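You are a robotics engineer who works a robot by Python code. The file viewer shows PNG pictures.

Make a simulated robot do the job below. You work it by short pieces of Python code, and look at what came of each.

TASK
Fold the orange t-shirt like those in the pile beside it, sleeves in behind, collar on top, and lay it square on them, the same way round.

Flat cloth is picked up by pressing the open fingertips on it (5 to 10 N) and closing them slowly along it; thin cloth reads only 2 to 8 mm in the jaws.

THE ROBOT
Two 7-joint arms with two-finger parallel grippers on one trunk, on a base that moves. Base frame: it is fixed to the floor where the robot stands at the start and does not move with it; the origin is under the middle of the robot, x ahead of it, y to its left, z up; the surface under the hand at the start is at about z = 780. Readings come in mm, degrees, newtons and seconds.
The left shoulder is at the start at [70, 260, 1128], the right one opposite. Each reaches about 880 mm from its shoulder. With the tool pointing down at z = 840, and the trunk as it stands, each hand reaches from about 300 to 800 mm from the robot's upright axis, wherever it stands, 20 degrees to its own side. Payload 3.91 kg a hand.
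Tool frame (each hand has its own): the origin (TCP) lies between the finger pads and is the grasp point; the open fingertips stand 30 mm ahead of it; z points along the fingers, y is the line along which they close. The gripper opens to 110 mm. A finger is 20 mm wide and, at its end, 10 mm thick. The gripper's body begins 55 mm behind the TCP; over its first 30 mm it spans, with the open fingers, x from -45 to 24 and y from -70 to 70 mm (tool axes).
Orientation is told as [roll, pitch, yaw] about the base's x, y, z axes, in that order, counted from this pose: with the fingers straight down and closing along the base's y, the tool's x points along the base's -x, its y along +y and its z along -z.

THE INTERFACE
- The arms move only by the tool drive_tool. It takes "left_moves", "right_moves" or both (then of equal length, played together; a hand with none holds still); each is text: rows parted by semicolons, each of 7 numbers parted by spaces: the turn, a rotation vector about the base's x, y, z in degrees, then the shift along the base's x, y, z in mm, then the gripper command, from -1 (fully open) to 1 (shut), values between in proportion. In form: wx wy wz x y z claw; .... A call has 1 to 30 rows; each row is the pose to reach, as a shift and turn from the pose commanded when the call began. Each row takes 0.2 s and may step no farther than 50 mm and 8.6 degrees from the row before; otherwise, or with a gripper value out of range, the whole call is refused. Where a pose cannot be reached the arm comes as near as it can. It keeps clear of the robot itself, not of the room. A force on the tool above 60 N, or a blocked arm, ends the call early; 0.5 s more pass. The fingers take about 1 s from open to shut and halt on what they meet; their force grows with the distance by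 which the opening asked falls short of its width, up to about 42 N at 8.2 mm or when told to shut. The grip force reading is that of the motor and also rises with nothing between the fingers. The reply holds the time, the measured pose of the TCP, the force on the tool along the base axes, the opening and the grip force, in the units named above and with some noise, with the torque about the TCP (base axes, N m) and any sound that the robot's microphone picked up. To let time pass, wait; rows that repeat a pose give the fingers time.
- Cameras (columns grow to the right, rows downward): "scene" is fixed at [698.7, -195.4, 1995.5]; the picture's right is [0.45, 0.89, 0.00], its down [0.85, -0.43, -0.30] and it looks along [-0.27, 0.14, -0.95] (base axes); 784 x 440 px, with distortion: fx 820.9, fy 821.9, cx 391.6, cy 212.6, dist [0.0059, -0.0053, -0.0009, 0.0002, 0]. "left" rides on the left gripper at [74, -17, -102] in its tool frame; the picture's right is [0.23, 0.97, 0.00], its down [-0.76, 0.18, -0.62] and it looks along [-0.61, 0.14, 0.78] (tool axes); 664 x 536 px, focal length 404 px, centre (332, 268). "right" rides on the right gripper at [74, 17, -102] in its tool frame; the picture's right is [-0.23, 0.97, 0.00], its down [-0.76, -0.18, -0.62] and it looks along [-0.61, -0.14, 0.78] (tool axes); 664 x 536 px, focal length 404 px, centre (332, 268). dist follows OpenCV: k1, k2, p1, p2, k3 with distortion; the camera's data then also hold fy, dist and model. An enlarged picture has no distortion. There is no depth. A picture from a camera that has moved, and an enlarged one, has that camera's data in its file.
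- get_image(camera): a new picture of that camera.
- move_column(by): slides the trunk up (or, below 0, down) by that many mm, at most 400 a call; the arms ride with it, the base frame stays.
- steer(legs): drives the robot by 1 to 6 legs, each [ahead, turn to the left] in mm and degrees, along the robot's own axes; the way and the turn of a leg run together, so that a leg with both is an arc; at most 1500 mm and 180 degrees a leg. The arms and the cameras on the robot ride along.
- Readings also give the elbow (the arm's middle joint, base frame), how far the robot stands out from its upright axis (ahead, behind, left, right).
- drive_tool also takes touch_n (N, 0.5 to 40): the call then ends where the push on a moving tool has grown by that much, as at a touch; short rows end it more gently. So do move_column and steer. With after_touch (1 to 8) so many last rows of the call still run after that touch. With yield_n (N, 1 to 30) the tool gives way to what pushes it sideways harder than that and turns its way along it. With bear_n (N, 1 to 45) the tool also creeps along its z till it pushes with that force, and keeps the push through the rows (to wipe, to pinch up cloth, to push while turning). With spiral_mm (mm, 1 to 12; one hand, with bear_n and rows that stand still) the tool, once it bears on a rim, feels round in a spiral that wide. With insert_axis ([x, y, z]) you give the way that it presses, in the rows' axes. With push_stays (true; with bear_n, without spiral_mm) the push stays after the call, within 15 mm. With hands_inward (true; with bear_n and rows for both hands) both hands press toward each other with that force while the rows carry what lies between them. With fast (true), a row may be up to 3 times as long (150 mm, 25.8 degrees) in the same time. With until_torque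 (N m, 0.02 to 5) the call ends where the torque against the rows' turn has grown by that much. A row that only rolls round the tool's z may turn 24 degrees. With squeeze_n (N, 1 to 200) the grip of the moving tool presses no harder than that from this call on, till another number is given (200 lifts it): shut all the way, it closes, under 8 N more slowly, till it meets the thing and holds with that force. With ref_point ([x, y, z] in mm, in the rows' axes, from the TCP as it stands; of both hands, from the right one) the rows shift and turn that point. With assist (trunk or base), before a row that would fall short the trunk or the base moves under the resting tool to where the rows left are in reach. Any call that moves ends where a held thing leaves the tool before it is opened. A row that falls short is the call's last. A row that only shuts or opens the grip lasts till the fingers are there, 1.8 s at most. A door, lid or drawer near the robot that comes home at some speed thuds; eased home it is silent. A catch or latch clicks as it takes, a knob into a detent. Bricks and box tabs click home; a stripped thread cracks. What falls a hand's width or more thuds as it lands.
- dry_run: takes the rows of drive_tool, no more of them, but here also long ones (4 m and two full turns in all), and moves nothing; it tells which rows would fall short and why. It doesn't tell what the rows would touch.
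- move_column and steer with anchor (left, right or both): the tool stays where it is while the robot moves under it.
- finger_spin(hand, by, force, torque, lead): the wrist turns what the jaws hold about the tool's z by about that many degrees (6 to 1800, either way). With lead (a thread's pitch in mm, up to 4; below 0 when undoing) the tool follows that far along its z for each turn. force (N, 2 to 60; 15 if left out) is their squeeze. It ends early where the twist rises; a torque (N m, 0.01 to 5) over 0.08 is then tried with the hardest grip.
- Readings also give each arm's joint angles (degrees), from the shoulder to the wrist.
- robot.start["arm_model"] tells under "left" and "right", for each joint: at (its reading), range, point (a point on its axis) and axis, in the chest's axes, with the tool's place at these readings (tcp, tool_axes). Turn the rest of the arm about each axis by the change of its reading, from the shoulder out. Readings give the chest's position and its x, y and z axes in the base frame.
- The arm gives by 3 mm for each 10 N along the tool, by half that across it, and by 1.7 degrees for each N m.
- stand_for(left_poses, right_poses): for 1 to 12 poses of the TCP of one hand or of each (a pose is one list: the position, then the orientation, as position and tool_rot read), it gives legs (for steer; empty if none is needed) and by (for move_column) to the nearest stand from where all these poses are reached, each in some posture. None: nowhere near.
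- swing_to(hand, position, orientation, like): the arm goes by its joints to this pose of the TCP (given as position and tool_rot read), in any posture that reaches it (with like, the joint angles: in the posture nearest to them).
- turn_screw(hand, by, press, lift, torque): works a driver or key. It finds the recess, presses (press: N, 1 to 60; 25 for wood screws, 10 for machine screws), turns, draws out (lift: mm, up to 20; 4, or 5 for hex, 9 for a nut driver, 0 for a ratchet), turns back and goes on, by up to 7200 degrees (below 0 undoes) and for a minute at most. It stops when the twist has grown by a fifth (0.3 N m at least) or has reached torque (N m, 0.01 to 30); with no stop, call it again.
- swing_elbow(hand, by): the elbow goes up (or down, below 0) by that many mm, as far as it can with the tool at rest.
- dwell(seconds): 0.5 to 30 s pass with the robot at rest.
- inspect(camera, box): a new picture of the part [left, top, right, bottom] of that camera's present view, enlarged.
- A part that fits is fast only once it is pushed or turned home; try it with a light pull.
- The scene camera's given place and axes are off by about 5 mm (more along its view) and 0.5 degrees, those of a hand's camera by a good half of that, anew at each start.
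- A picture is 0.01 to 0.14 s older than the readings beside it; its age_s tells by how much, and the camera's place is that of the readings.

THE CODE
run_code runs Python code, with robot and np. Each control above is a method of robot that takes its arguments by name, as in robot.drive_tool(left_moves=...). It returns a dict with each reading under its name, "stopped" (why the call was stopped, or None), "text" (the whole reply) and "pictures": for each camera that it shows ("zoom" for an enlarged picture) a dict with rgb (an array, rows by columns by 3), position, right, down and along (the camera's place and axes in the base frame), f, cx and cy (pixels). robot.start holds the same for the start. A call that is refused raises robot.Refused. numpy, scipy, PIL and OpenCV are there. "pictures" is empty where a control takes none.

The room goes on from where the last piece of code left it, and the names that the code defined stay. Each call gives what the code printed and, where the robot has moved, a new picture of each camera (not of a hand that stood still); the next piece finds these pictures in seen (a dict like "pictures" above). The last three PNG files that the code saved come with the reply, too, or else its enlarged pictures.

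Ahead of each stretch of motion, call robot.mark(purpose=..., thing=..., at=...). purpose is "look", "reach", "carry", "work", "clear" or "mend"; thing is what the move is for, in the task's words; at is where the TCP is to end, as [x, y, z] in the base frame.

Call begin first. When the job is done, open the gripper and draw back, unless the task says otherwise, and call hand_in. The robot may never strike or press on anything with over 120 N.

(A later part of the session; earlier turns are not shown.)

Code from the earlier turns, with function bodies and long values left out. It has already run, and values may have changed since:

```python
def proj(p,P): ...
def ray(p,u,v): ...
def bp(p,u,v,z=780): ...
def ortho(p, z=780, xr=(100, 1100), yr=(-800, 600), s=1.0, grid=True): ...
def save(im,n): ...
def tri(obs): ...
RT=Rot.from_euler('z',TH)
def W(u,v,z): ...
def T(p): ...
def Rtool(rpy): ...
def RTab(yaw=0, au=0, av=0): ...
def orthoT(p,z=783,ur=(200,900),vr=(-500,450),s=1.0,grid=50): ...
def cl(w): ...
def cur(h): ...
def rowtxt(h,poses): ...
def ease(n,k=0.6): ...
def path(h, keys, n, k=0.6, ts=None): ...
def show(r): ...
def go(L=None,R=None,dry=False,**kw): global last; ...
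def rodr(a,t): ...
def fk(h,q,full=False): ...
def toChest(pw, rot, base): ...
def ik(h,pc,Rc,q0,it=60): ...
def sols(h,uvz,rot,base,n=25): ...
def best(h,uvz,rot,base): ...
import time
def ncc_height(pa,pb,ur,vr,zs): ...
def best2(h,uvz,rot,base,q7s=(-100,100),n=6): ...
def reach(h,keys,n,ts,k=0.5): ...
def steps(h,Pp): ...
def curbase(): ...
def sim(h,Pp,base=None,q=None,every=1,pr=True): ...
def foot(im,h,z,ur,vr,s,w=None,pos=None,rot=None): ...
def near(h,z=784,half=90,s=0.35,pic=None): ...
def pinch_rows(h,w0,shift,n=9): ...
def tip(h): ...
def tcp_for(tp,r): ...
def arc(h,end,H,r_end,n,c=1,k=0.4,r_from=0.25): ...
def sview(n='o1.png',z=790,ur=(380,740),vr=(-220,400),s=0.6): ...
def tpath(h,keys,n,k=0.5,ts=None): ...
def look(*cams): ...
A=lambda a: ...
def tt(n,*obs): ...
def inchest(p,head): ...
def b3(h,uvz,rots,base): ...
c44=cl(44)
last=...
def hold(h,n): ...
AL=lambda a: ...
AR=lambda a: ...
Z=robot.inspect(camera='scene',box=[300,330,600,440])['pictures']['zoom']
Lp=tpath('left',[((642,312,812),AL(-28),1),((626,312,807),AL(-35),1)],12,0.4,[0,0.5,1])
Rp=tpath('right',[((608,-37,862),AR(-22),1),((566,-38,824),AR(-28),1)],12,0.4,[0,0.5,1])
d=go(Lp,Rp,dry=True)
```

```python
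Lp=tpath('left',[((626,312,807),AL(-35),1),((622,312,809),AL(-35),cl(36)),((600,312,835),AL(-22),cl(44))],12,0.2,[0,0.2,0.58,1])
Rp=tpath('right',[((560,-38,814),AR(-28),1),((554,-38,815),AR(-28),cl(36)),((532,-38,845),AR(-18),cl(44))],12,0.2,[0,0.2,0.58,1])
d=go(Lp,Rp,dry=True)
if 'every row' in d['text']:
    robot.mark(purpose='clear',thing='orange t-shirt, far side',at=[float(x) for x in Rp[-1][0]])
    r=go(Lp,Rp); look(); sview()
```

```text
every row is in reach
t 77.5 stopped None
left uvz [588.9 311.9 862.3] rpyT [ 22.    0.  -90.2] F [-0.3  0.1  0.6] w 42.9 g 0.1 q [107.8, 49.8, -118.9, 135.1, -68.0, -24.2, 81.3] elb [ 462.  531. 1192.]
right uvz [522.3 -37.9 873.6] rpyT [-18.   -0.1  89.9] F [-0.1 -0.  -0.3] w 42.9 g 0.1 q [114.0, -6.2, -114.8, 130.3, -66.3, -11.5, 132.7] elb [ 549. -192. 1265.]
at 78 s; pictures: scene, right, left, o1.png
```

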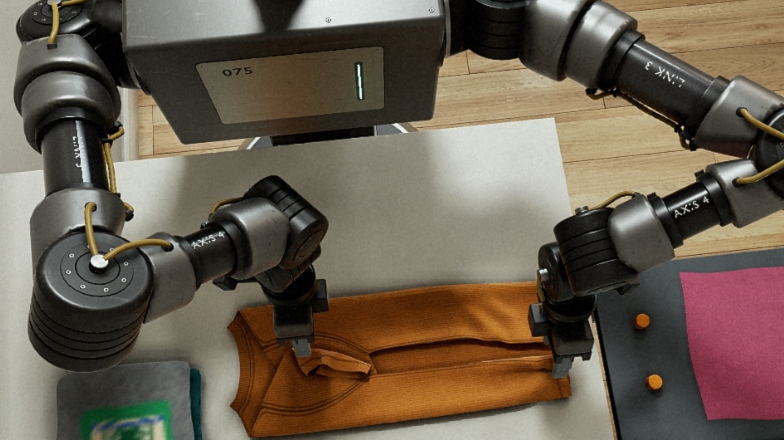

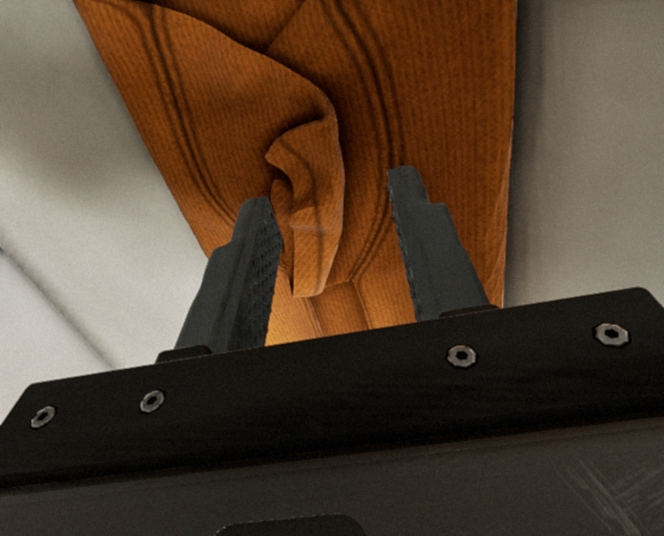

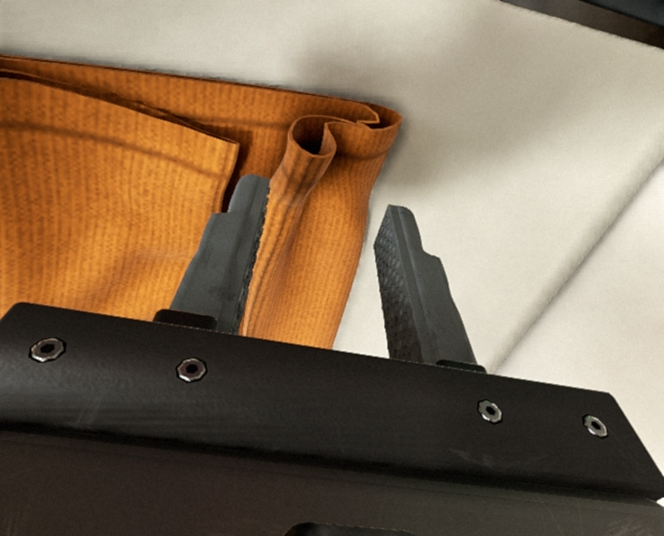

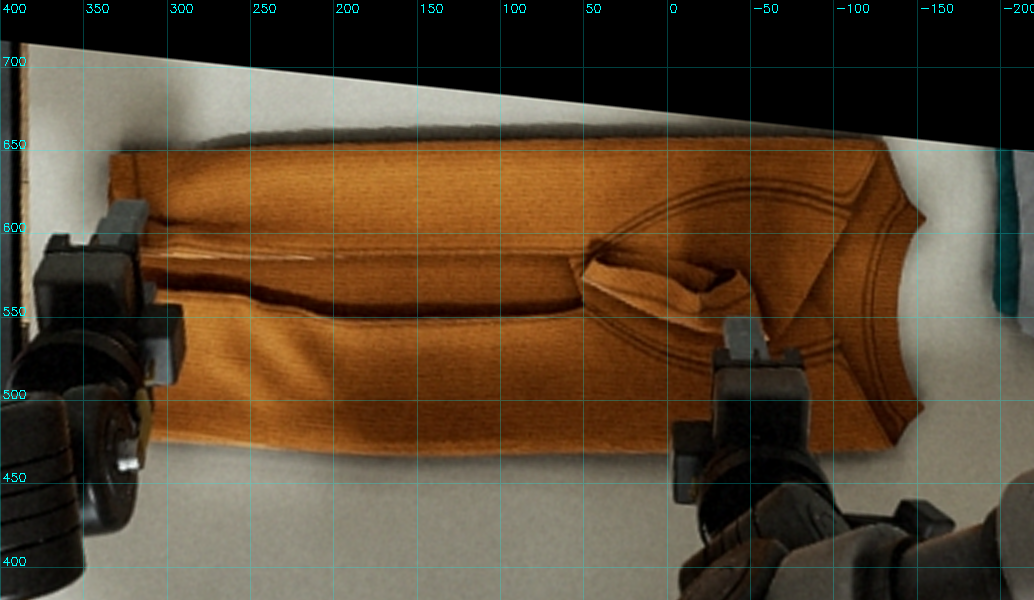

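```python
ZS1=robot.inspect(camera='scene',box=[270,325,401,399])['pictures']['zoom']; save(ZS1['rgb'],'z1.png')
ZR=robot.inspect(camera='right',box=[170,70,470,312])['pictures']['zoom']; save(ZR['rgb'],'z2.png')
ZL=robot.inspect(camera='left',box=[200,70,420,248])['pictures']['zoom']; save(ZL['rgb'],'z3.png')
```

```text
at 78 s; pictures: z1.png, z2.png, z3.png
```

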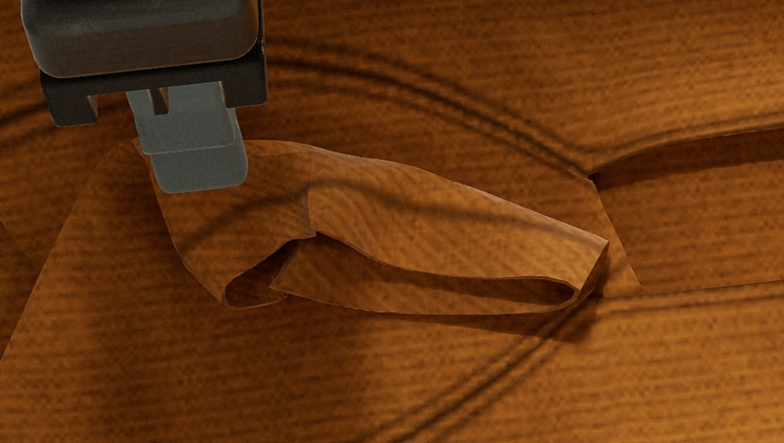

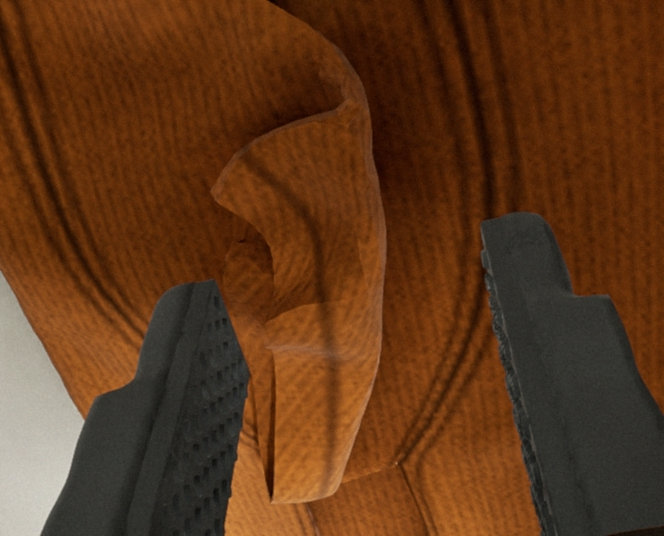

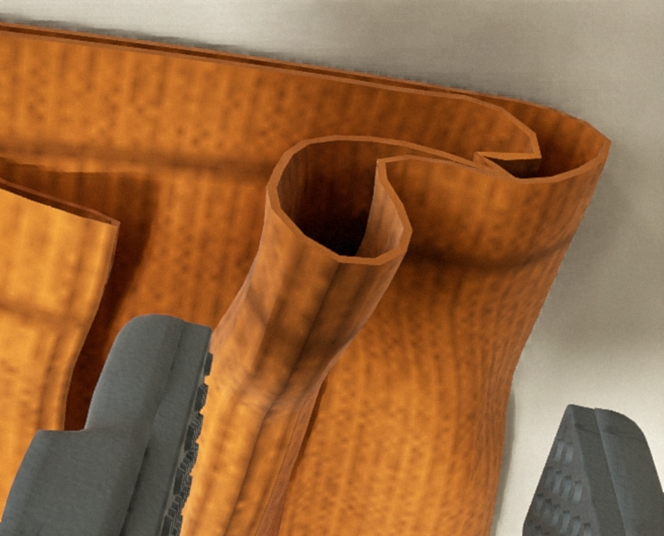

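```python
tt('tip',(ZS1,222,303),(ZR,211,195)); tt('notch',(ZS1,316,234),(ZR,266,347)); tt('low',(ZS1,578,292),(ZR,272,502)); tt('arm',(ZS1,589,177),(ZR,395,463)); tt('loop',(ZS1,135,141),(ZR,345,103))
c6=cl(6)
Lp=tpath('left',[((630,314,826),AL(-8),c6),((634,315,803),AL(0),c6),((615,315,798),AL(0),c6),((560,315,796),AL(0),c6)],24,0.3,[0,0.3,0.5,0.62,1])
Rp=tpath('right',[((592,-27,838),AR(-6),c6),((602,-24,808),AR(0),c6),((580,-24,803),AR(0),c6),((482,-24,802),AR(0),c6)],24,0.3,[0,0.3,0.5,0.62,1])
d=go(Lp,Rp,dry=True)
```

```text
tip [580.3 -40.4 803. ] [array([-0. ,  0.1]), array([-0.,  0.])]
notch [568.1 -14.4 822.8] [array([ 3.6, -4.2]), array([-4.8, -3.6])]
low [588.3  44.6 813.1] [array([-0.7,  1.3]), array([1. , 0.7])]
arm [559.2  49.2 791.2] [array([-2.1,  4.2]), array([3.4, 2. ])]
loop [540.9 -58.2 809.6] [array([-2.1,  2. ]), array([2.6, 2.6])]
every row is in reach
at 78 s; pictures: scene
```

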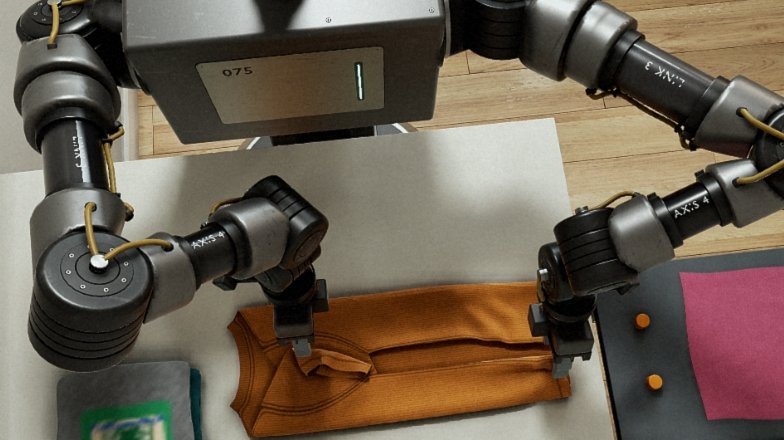

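```python
Rp=tpath('right',[((592,-29,840),AR(-6),c6),((603,-28,808),AR(0),c6),((584,-28,800),AR(0),c6),((484,-28,801),AR(0),c6)],24,0.3,[0,0.3,0.48,0.6,1])
robot.mark(purpose='work',thing='orange t-shirt, smooth far flap',at=[float(x) for x in Rp[-1][0]])
r=go(Lp,Rp); look(); sview()
```

```text
t 82.9 stopped None
left uvz [560.5 314.9 826. ] rpyT [  0.1   0.1 -90. ] F [0.2 0.2 0.3] w 5.8 g 0.1 q [103.7, 46.9, -119.3, 124.1, -69.0, -2.8, 74.5] elb [ 481.  517. 1178.]
right uvz [484.2 -28.7 830.4] rpyT [-0.1  0.1 90. ] F [-0.2 -0.2 -0.1] w 5.5 g 0.0 q [105.1, -3.0, -114.8, 123.6, -60.7, -0.9, 122.9] elb [ 569. -213. 1213.]
at 83 s; pictures: scene, right, left, o1.png
```

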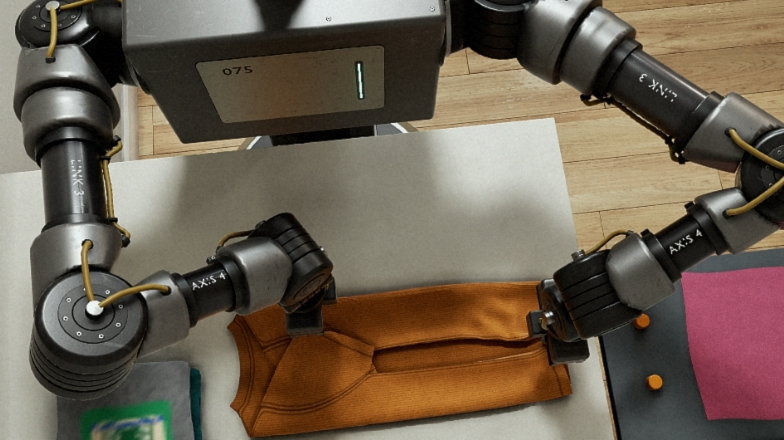

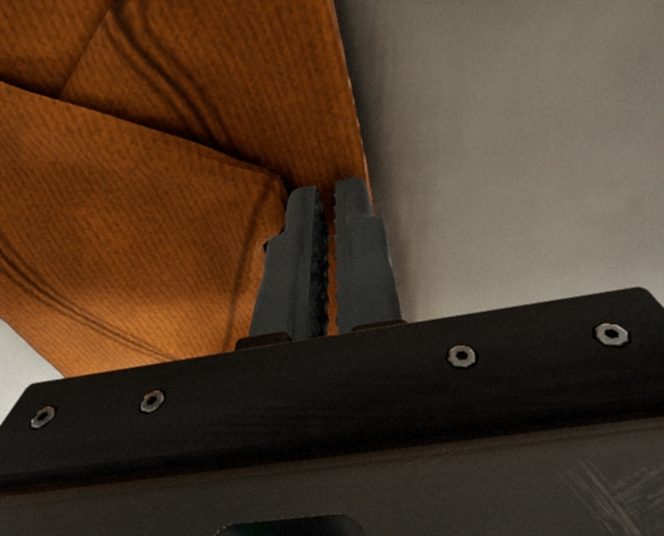

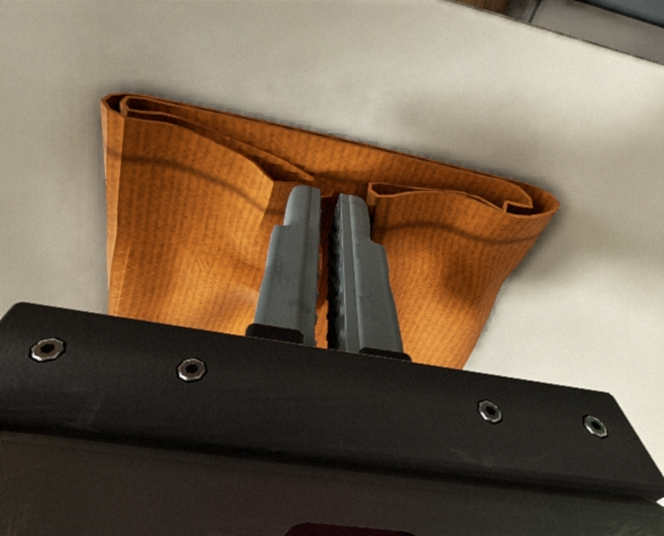

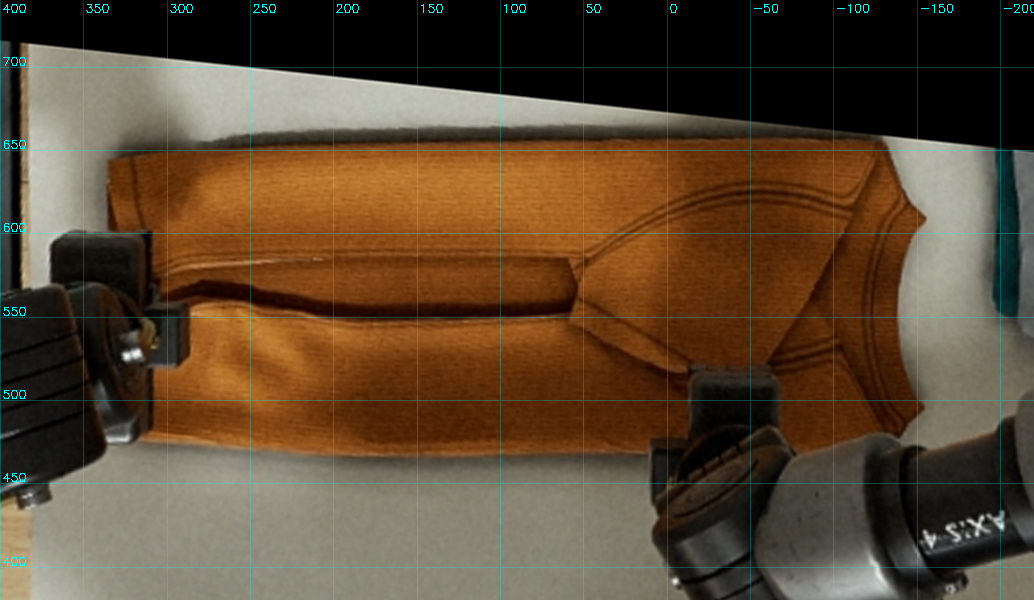

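```python
def zarc(v,v0=-88,v1=305,H=200):
    s=np.clip((v-v0)/(v1-v0),0,1); return 813+H*np.sin(np.pi*s)**0.9+20*s
t0=time.time()
vs=[-105,-50,0,50,100,150,200,250,305,350]
print(vs)
for hd in (-5,0,15,25,30,35,40):
    B=(131,1,hd,1128)
    for nm,h,u,av in (('L0','left',492,0),('L-10','left',492,-10),('R0','right',630,0),('R10','right',630,10)):
        print(hd,nm,[int(b3(h,(u+30*np.sin(np.radians(av)),v,zarc(v)),[RTab(180,0,av)],B)[0][0]) for v in vs])
print(time.time()-t0)
```

```text
[-105, -50, 0, 50, 100, 150, 200, 250, 305, 350]
-5 L0 [8, 15, 17, 12, 7, 2, -10, -17, -1, 3]
-5 L-10 [3, 12, 12, 6, -1, -19, -37, -45, -27, -18]
-5 R0 [22, 18, 14, 7, -11, -38, -67, -100, -178, -222]
-5 R10 [20, 16, 11, 2, -25, -50, -77, -108, -166, -202]
0 L0 [4, 12, 18, 16, 12, 7, 3, 2, 5, 7]
0 L-10 [2, 8, 14, 10, 5, -3, -20, -28, -12, -4]
0 R0 [22, 17, 17, 11, 5, -17, -44, -75, -143, -184]
0 R10 [20, 16, 16, 9, -2, -28, -59, -83, -137, -174]
15 L0 [-42, -9, 8, 15, 21, 21, 17, 16, 19, 21]
15 L-10 [-46, -14, 6, 15, 18, 14, 10, 8, 11, 13]
15 R0 [21, 16, 18, 22, 22, 15, 9, -6, -52, -83]
15 R10 [21, 16, 17, 20, 21, 15, 6, -16, -61, -85]
25 L0 [-80, -47, -12, 7, 15, 18, 22, 19, 24, 23]
25 L-10 [-78, -47, -12, 8, 16, 19, 19, 18, 21, 23]
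25 R0 [16, 15, 14, 18, 21, 22, 21, 13, 3, -38]
25 R10 [20, 16, 13, 17, 20, 21, 20, 13, -1, -27]
30 L0 [-99, -67, -32, 2, 10, 16, 18, 20, 24, 24]
30 L-10 [-94, -65, -29, 4, 12, 18, 20, 22, 26, 24]
30 R0 [12, 12, 11, 16, 19, 21, 21, 19, 12, -1]
30 R10 [19, 15, 11, 16, 18, 20, 20, 18, 11, -2]
35 L0 [-117, -87, -53, -17, 5, 11, 17, 20, 25, 24]
35 L-10 [-109, -82, -48, -8, 8, 14, 20, 23, 27, 25]
35 R0 [8, 7, 10, 14, 17, 19, 20, 19, 15, 11]
35 R10 [16, 13, 10, 13, 17, 19, 19, 18, 16, 10]
40 L0 [-137, -107, -70, -35, -4, 6, 11, 15, 19, 23]
40 L-10 [-126, -100, -69, -26, 4, 10, 15, 19, 23, 26]
40 R0 [4, 2, 6, 11, 15, 17, 18, 17, 16, 15]
40 R10 [12, 11, 8, 10, 14, 17, 18, 18, 17, 16]
3.12758469581604
at 83 s; pictures: none, as the robot has not moved
```

```python
def mk(avL,avR):
    Lp=tpath('left',[((566,312,830),RTab(265),c6),((520,150,880),RTab(228,0,avL/2),cl(30)),((490,-80,850),RTab(186,0,avL),c44),((488,-106,815),RTab(180,0,avL),c44)],22,0.35,[0,0.1,0.45,0.85,1])
    Rp=tpath('right',[((486,-30,835),RTab(95),c6),((600,-80,880),RTab(138,0,avR/2),cl(30)),((636,-102,850),RTab(176,0,avR),c44),((636,-103,815),RTab(180,0,avR),c44)],22,0.35,[0,0.1,0.45,0.85,1])
    return Lp,Rp
for a in ((0,0),(-3,8),(-5,12)):
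    Lp,Rp=mk(*a); print(a,steps('left',Lp),steps('right',Rp)); go(Lp,Rp,dry=True)
o=sim('right',Rp,every=5); o=sim('left',Lp,every=5)
```

```text
(0, 0) [37.3  5.7] [25.3  6.6]
every row is in reach
(-3, 8) [37.3  5.7] [25.6  6.7]
every row is in reach
(-5, 12) [37.3  5.7] [25.8  6.7]
every row is in reach
right 0 0 [ 107.   -2. -114.  125.  -61.    1.  122.] [ 568. -216. 1224.]
right 5 0 [ 112.    4. -112.  121.  -60.   11.   92.] [ 558. -260. 1261.]
right 10 0 [ 115.    9. -120.  103.  -59.   25.   41.] [ 552. -290. 1274.]
right 15 0 [ 114.    7. -127.   95.  -55.   32.    8.] [ 557. -282. 1264.]
right 20 0 [ 111.    5. -131.   92.  -52.   31.   -4.] [ 565. -272. 1241.]
right 21 0 [ 110.    5. -131.   92.  -51.   31.   -5.] [ 567. -271. 1235.]
left 0 0 [ 105.   47. -119.  124.  -70.   -1.   73.] [ 478.  518. 1187.]
left 5 0 [ 111.   41. -115.  130.  -72.    4.   67.] [ 494.  486. 1225.]
left 10 0 [ 112.   16. -107.  134.  -69.    5.   70.] [ 553.  336. 1258.]
left 15 0 [ 110.  -11. -104.  115.  -69.    7.   51.] [ 550.  157. 1244.]
left 20 0 [ 107.  -21. -108.  104.  -66.    5.   36.] [ 536.   98. 1217.]
left 21 0 [ 104.  -21. -107.  103.  -68.    4.   34.] [ 538.   97. 1204.]
at 83 s; pictures: scene
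```

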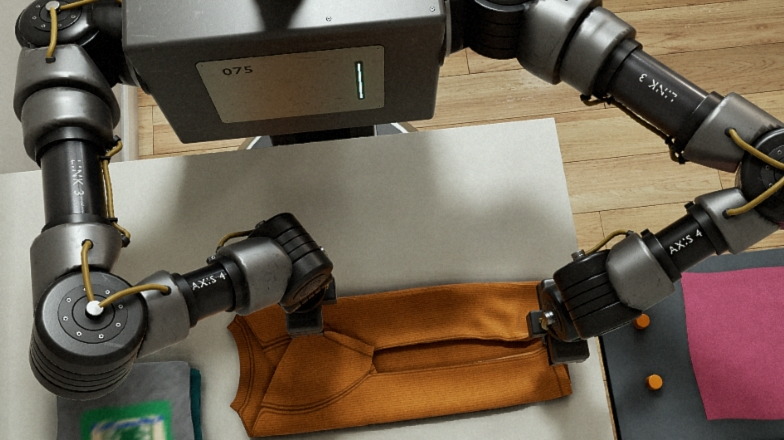

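```python
Lp,Rp=mk(-3,8)
robot.mark(purpose='reach',thing='orange t-shirt, both shoulders',at=[float(x) for x in Rp[-1][0]])
r=go(Lp,Rp); look(); save(np.hstack([near('left',790),near('right',790)]),'o2.png'); sview()
```

```text
t 87.8 stopped None
left uvz [ 486.2 -106.4  845.5] rpyT [-1.000e-01  2.900e+00 -1.798e+02] F [0.1 0.1 0.4] w 44.1 g 0.1 q [105.2, -20.6, -108.5, 102.2, -65.4, 6.6, 32.7] elb [ 538.   98. 1208.]
right uvz [ 640.4 -102.6  845.2] rpyT [  0.2  -8.2 179.9] F [-0.1 -0.  -0.1] w 43.5 g 0.1 q [108.7, 6.9, -127.3, 94.5, -54.7, 24.1, -3.8] elb [ 567. -282. 1231.]
at 88 s; pictures: scene, right, left, o2.png, o1.png
```

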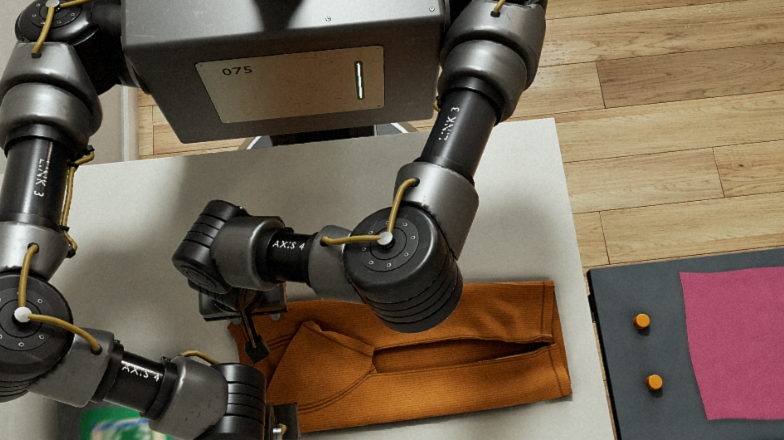

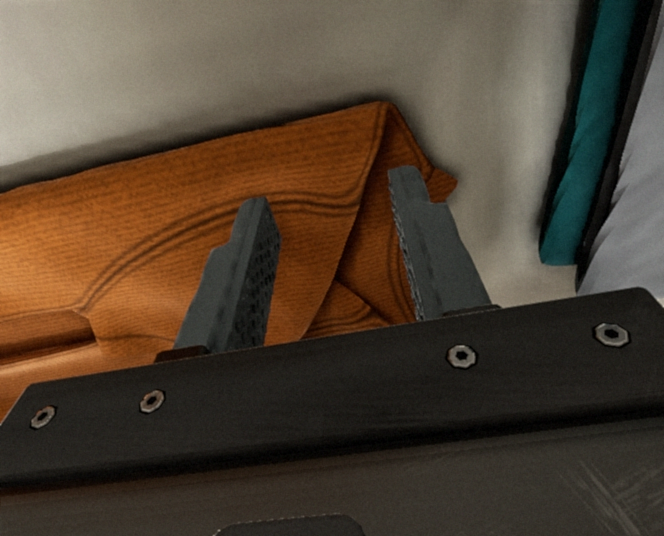

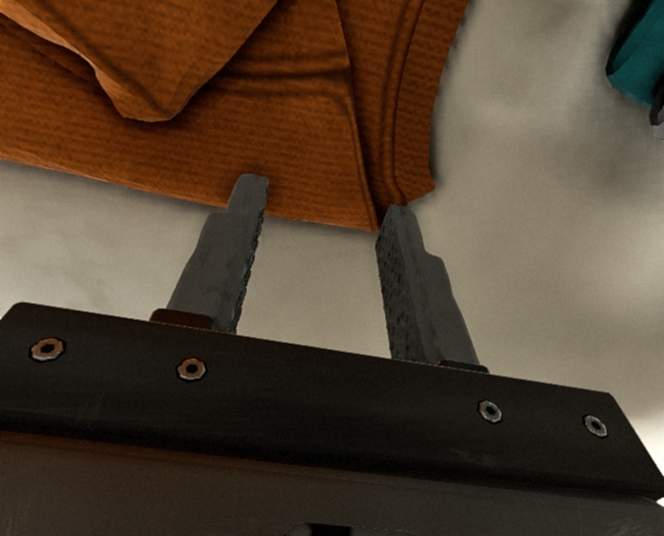

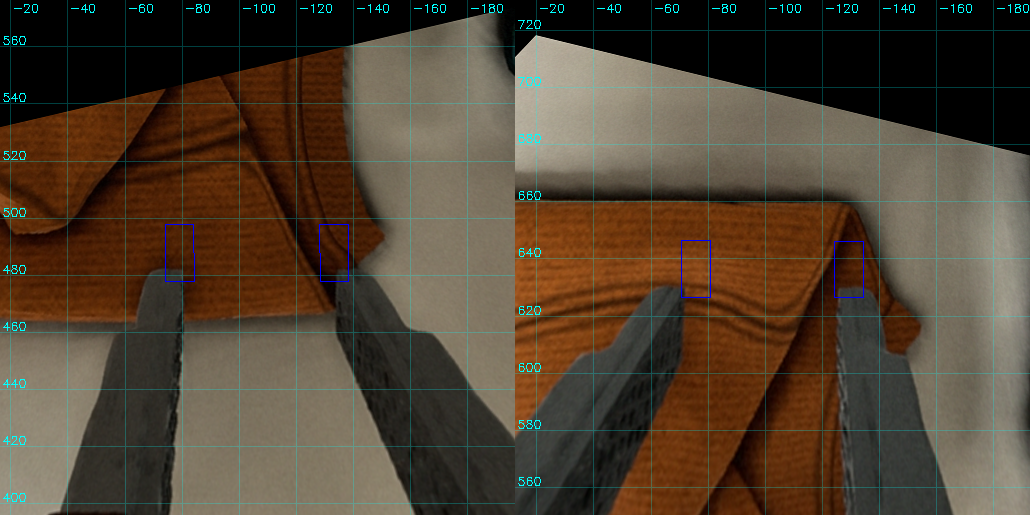

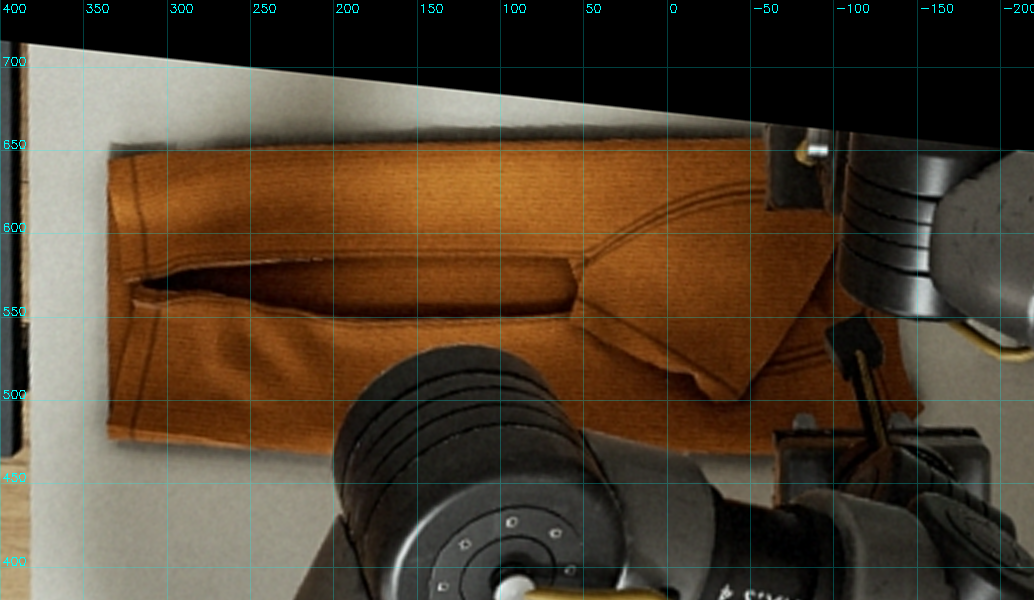

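```python
Lp=tpath('left',[((486,-102,797),RTab(180,1.5,-3),c44)],4,0.5); Rp=tpath('right',[((639,-99,797),RTab(180,1.5,8),c44)],4,0.5)
robot.mark(purpose='reach',thing='orange t-shirt, both shoulders',at=[float(x) for x in W(643,-99,815)])
go(Lp,Rp)
r=go(hold('left',7),hold('right',7),bear_n=8,push_stays=True)
print(tip('left'),tip('right'))
```

```text
t 89.0 stopped None
left uvz [ 484.5 -103.1  826.2] rpyT [  -1.4    3.  -179.8] F [-0.2  0.3  0.4] w 44.1 g 0.1 q [103.2, -21.8, -110.7, 101.2, -65.5, 5.4, 32.6] elb [ 539.   92. 1195.]
right uvz [642.6 -99.7 826.5] rpyT [  -1.8   -8.  -180. ] F [-0.  -0.2 -0.1] w 43.5 g 0.1 q [106.2, 7.5, -127.4, 93.6, -52.9, 22.1, -4.7] elb [ 571. -286. 1215.]
t 90.6 stopped None
left uvz [ 484.5 -102.5  814.6] rpyT [  -1.3    3.  -180. ] F [-0.8  0.9  7.4] w 44.1 g 0.1 q [101.7, -22.0, -112.0, 100.3, -65.0, 4.3, 31.9] elb [ 539.   91. 1185.]
right uvz [641.4 -99.3 815.6] rpyT [  -1.5   -7.8 -180. ] F [ 0.  -0.6  7. ] w 43.5 g 0.0 q [104.9, 7.2, -127.8, 93.1, -52.6, 20.8, -4.8] elb [ 573. -285. 1207.]
[ 486.06629974 -101.7844639   784.6488251 ] [637.28269957 -98.55079297 785.88774992]
at 91 s; pictures: scene, right, left
```

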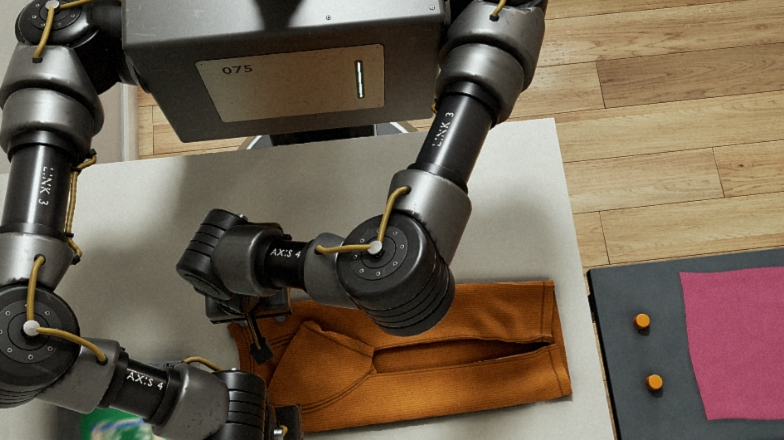

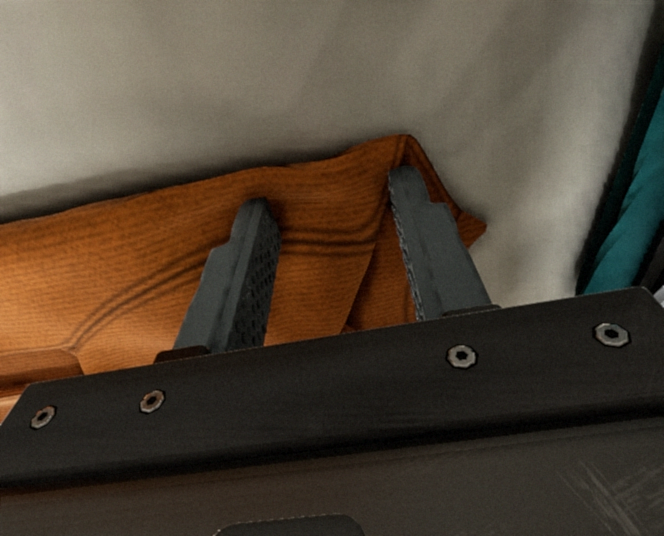

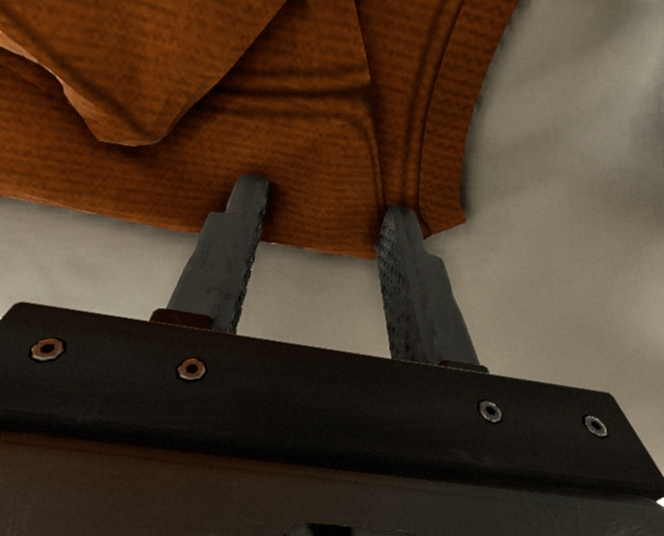

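```python
def pinch2(h,w0,shift,wend=6,dw=5.5):
    p,r=cur(h); sh=RT.apply(shift); ws=list(np.linspace(w0,14,int(round((w0-14)/dw))+1)[1:])
    o=[(p+sh*(w0-w)/(w0-wend),r,cl(w)) for w in ws]
    o+=[(p+sh,r,1.0)]*4
    return o
r=go(pinch2('left',44,[0,19,0]),pinch2('right',44,[0,19,0]),bear_n=8); look()
Z=robot.inspect(camera='left',box=[240,90,460,268])['pictures']['zoom']; save(Z['rgb'],'z1.png')
Z=robot.inspect(camera='right',box=[230,90,450,268])['pictures']['zoom']; save(Z['rgb'],'z2.png'); sview()
```

```text
t 92.7 stopped None
left uvz [484.7 -84.5 814.6] rpyT [  -1.4    3.3 -179.8] F [ 0.6 -1.6  7.8] w 5.5 g 4.4 q [101.8, -19.7, -112.1, 104.2, -65.1, 2.6, 33.1] elb [ 546.  104. 1187.]
right uvz [640.9 -80.9 815.6] rpyT [  -1.5   -7.9 -180. ] F [-1.2 -2.3  7.8] w 7.0 g 11.9 q [104.4, 4.8, -126.8, 91.4, -53.2, 21.6, -3.8] elb [ 574. -268. 1204.]
at 93 s; pictures: scene, right, left, z1.png, z2.png, o1.png
```

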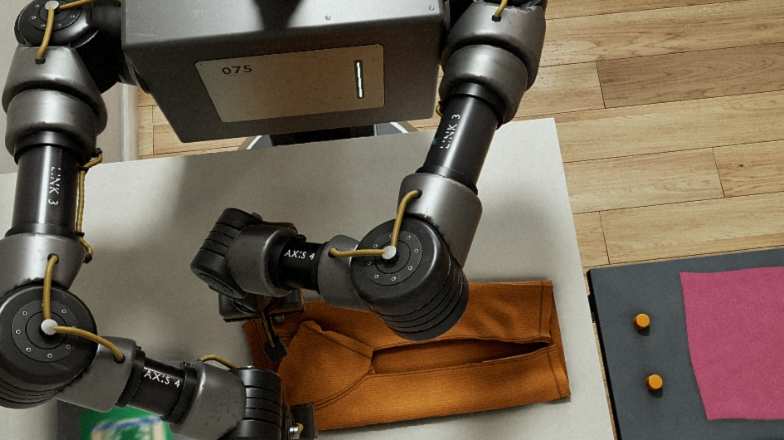

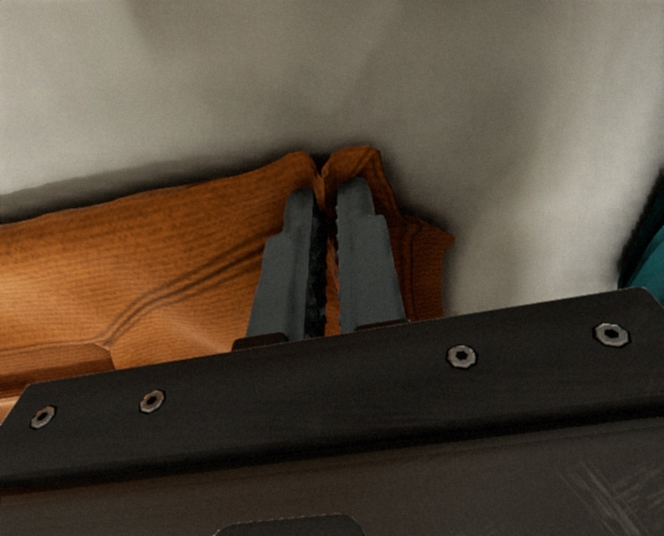

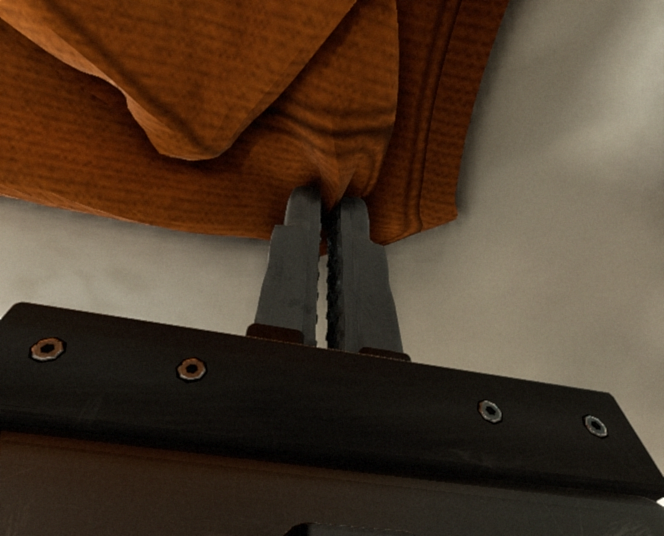

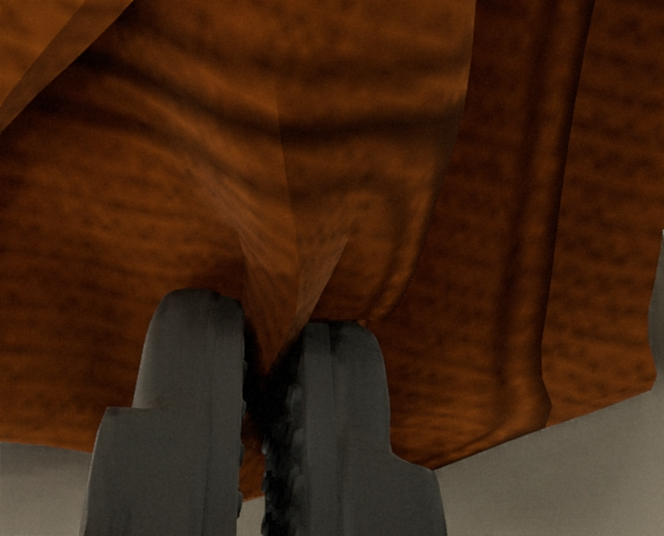

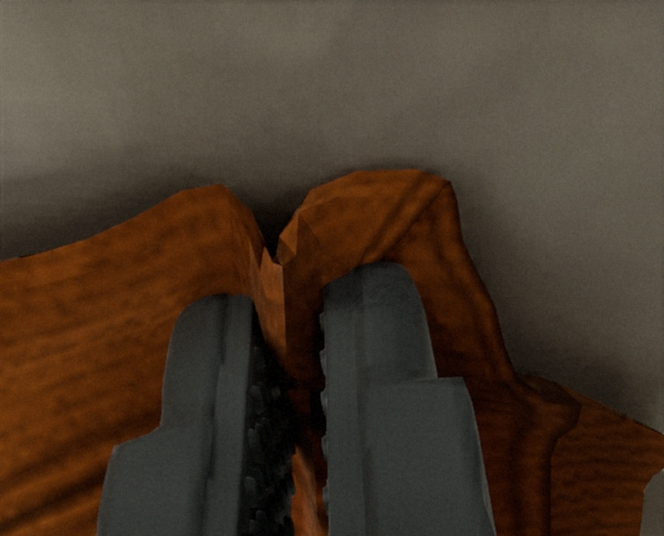

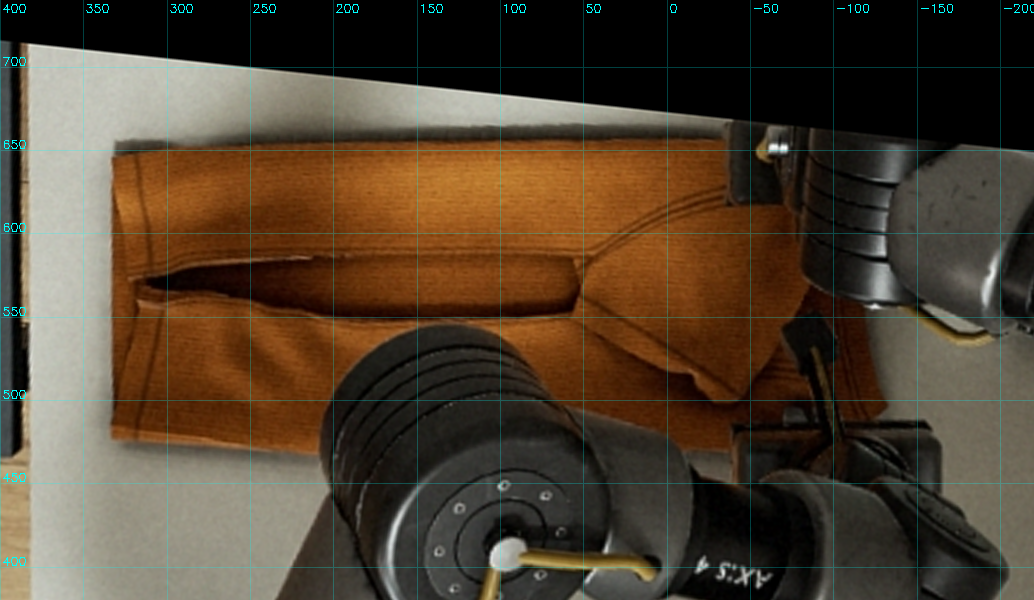

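```python
RL=RTab(180,0,-3); RR=RTab(180,0,8)
Lp=tpath('left',[((486,-78,810),RL,1),((486,-38,876),RL,1)],9,0.4); Rp=tpath('right',[((637,-75,810),RR,1),((637,-36,876),RR,1)],9,0.4)
robot.mark(purpose='work',thing='orange t-shirt, fold collar end onto hem',at=[float(x) for x in W(640,270,850)])
r=go(Lp,Rp); look(); sview()
```

```text
t 95.0 stopped None
left uvz [485.  -35.9 903.1] rpyT [ -0.2   2.7 180. ] F [ 0.1  0.4 -0.2] w 2.9 g 42.3 q [111.1, -9.1, -102.6, 117.6, -68.2, 9.2, 36.5] elb [ 551.  169. 1254.]
right uvz [641.3 -35.4 901.8] rpyT [ -0.2  -8.2 179.9] F [-0.7 -0.5 -0.3] w 6.7 g 10.2 q [112.5, -0.2, -121.0, 88.7, -59.4, 31.3, -1.1] elb [ 559. -233. 1258.]
at 95 s; pictures: scene, right, left, o1.png
```

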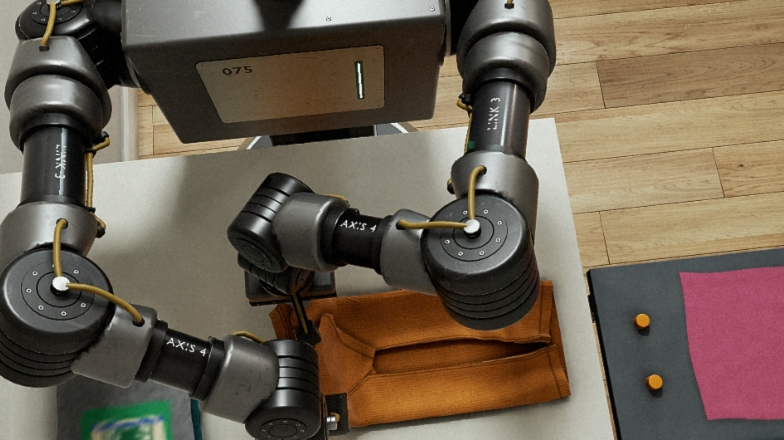

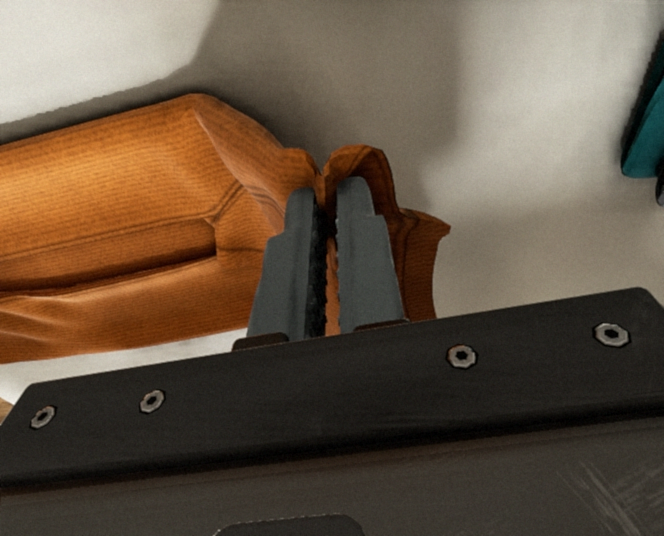

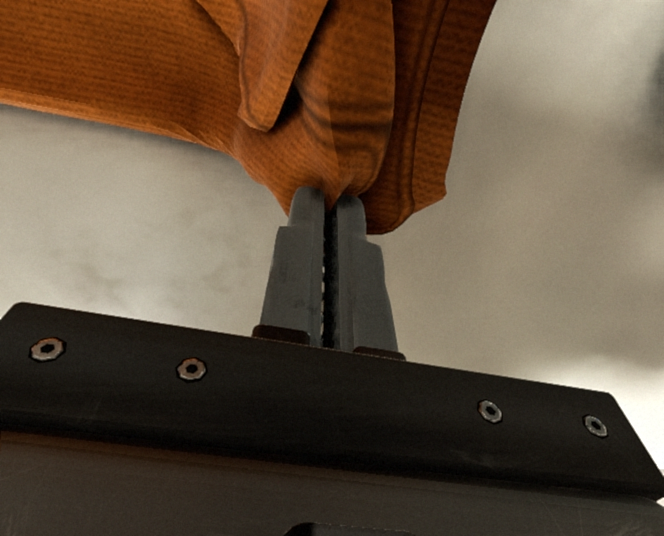

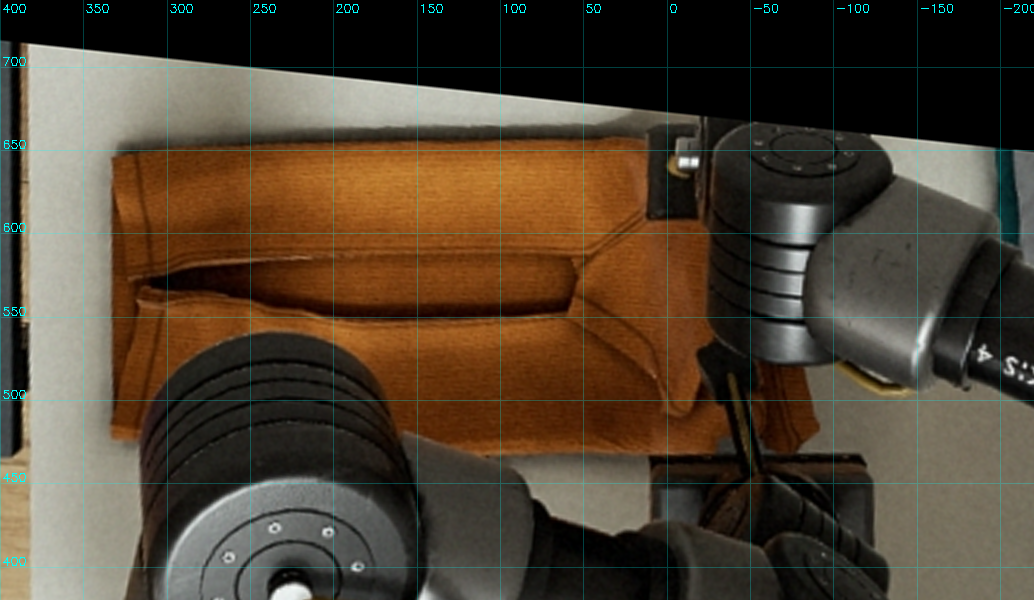

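```python
Lp=tpath('left',[((486,22,928),RL,1),((486,92,953),RL,1)],10,0.4); Rp=tpath('right',[((637,23,928),RR,1),((637,93,953),RR,1)],10,0.4)
d=go(Lp,Rp,dry=True)
if 'every row' in d['text']:
    r=go(Lp,Rp); look('scene'); sview('o0.png')
    r=robot.steer(legs=[[0,31]],anchor='both'); last={**last,**r}; show(r); print(r['robot x, y, heading'],curbase()); look(); sview()
```

```text
every row is in reach
t 97.6 stopped None
left uvz [484.   91.6 983.1] rpyT [  0.   3. 180.] F [0.4 0.3 0.1] w 2.9 g 42.2 q [120.8, 12.9, -96.7, 136.8, -69.6, 18.2, 35.7] elb [ 530.  314. 1317.]
right uvz [640.6  93.1 983.5] rpyT [   0.    -7.7 -179.6] F [-0.2 -0.5 -0.3] w 6.7 g 10.6 q [119.5, -20.0, -119.8, 64.8, -64.7, 49.4, -4.0] elb [ 512. -107. 1285.]
t 103.3 stopped None
left uvz [485.9  85.9 982.9] rpyT [1.00e-01 3.00e+00 1.79e+02] F [0.1 0.  0. ] w 2.9 g 42.0 q [121.7, -14.4, -96.3, 106.5, -66.6, 22.1, 3.6] elb [ 393.  307. 1313.]
right uvz [642.3  85.7 983.3] rpyT [  0.2  -7.8 179.4] F [-0.4  0.  -0.4] w 6.7 g 10.4 q [121.2, 25.5, -115.1, 107.9, -68.2, 30.6, 22.0] elb [ 661. -155. 1299.]
[127.6, -47.8, 9.0] (np.float64(134.13909339009655), np.float64(0.6882038091656543), 29.85, np.float64(1127.3))
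at 103 s; pictures: scene, right, left, o0.png, o1.png
```

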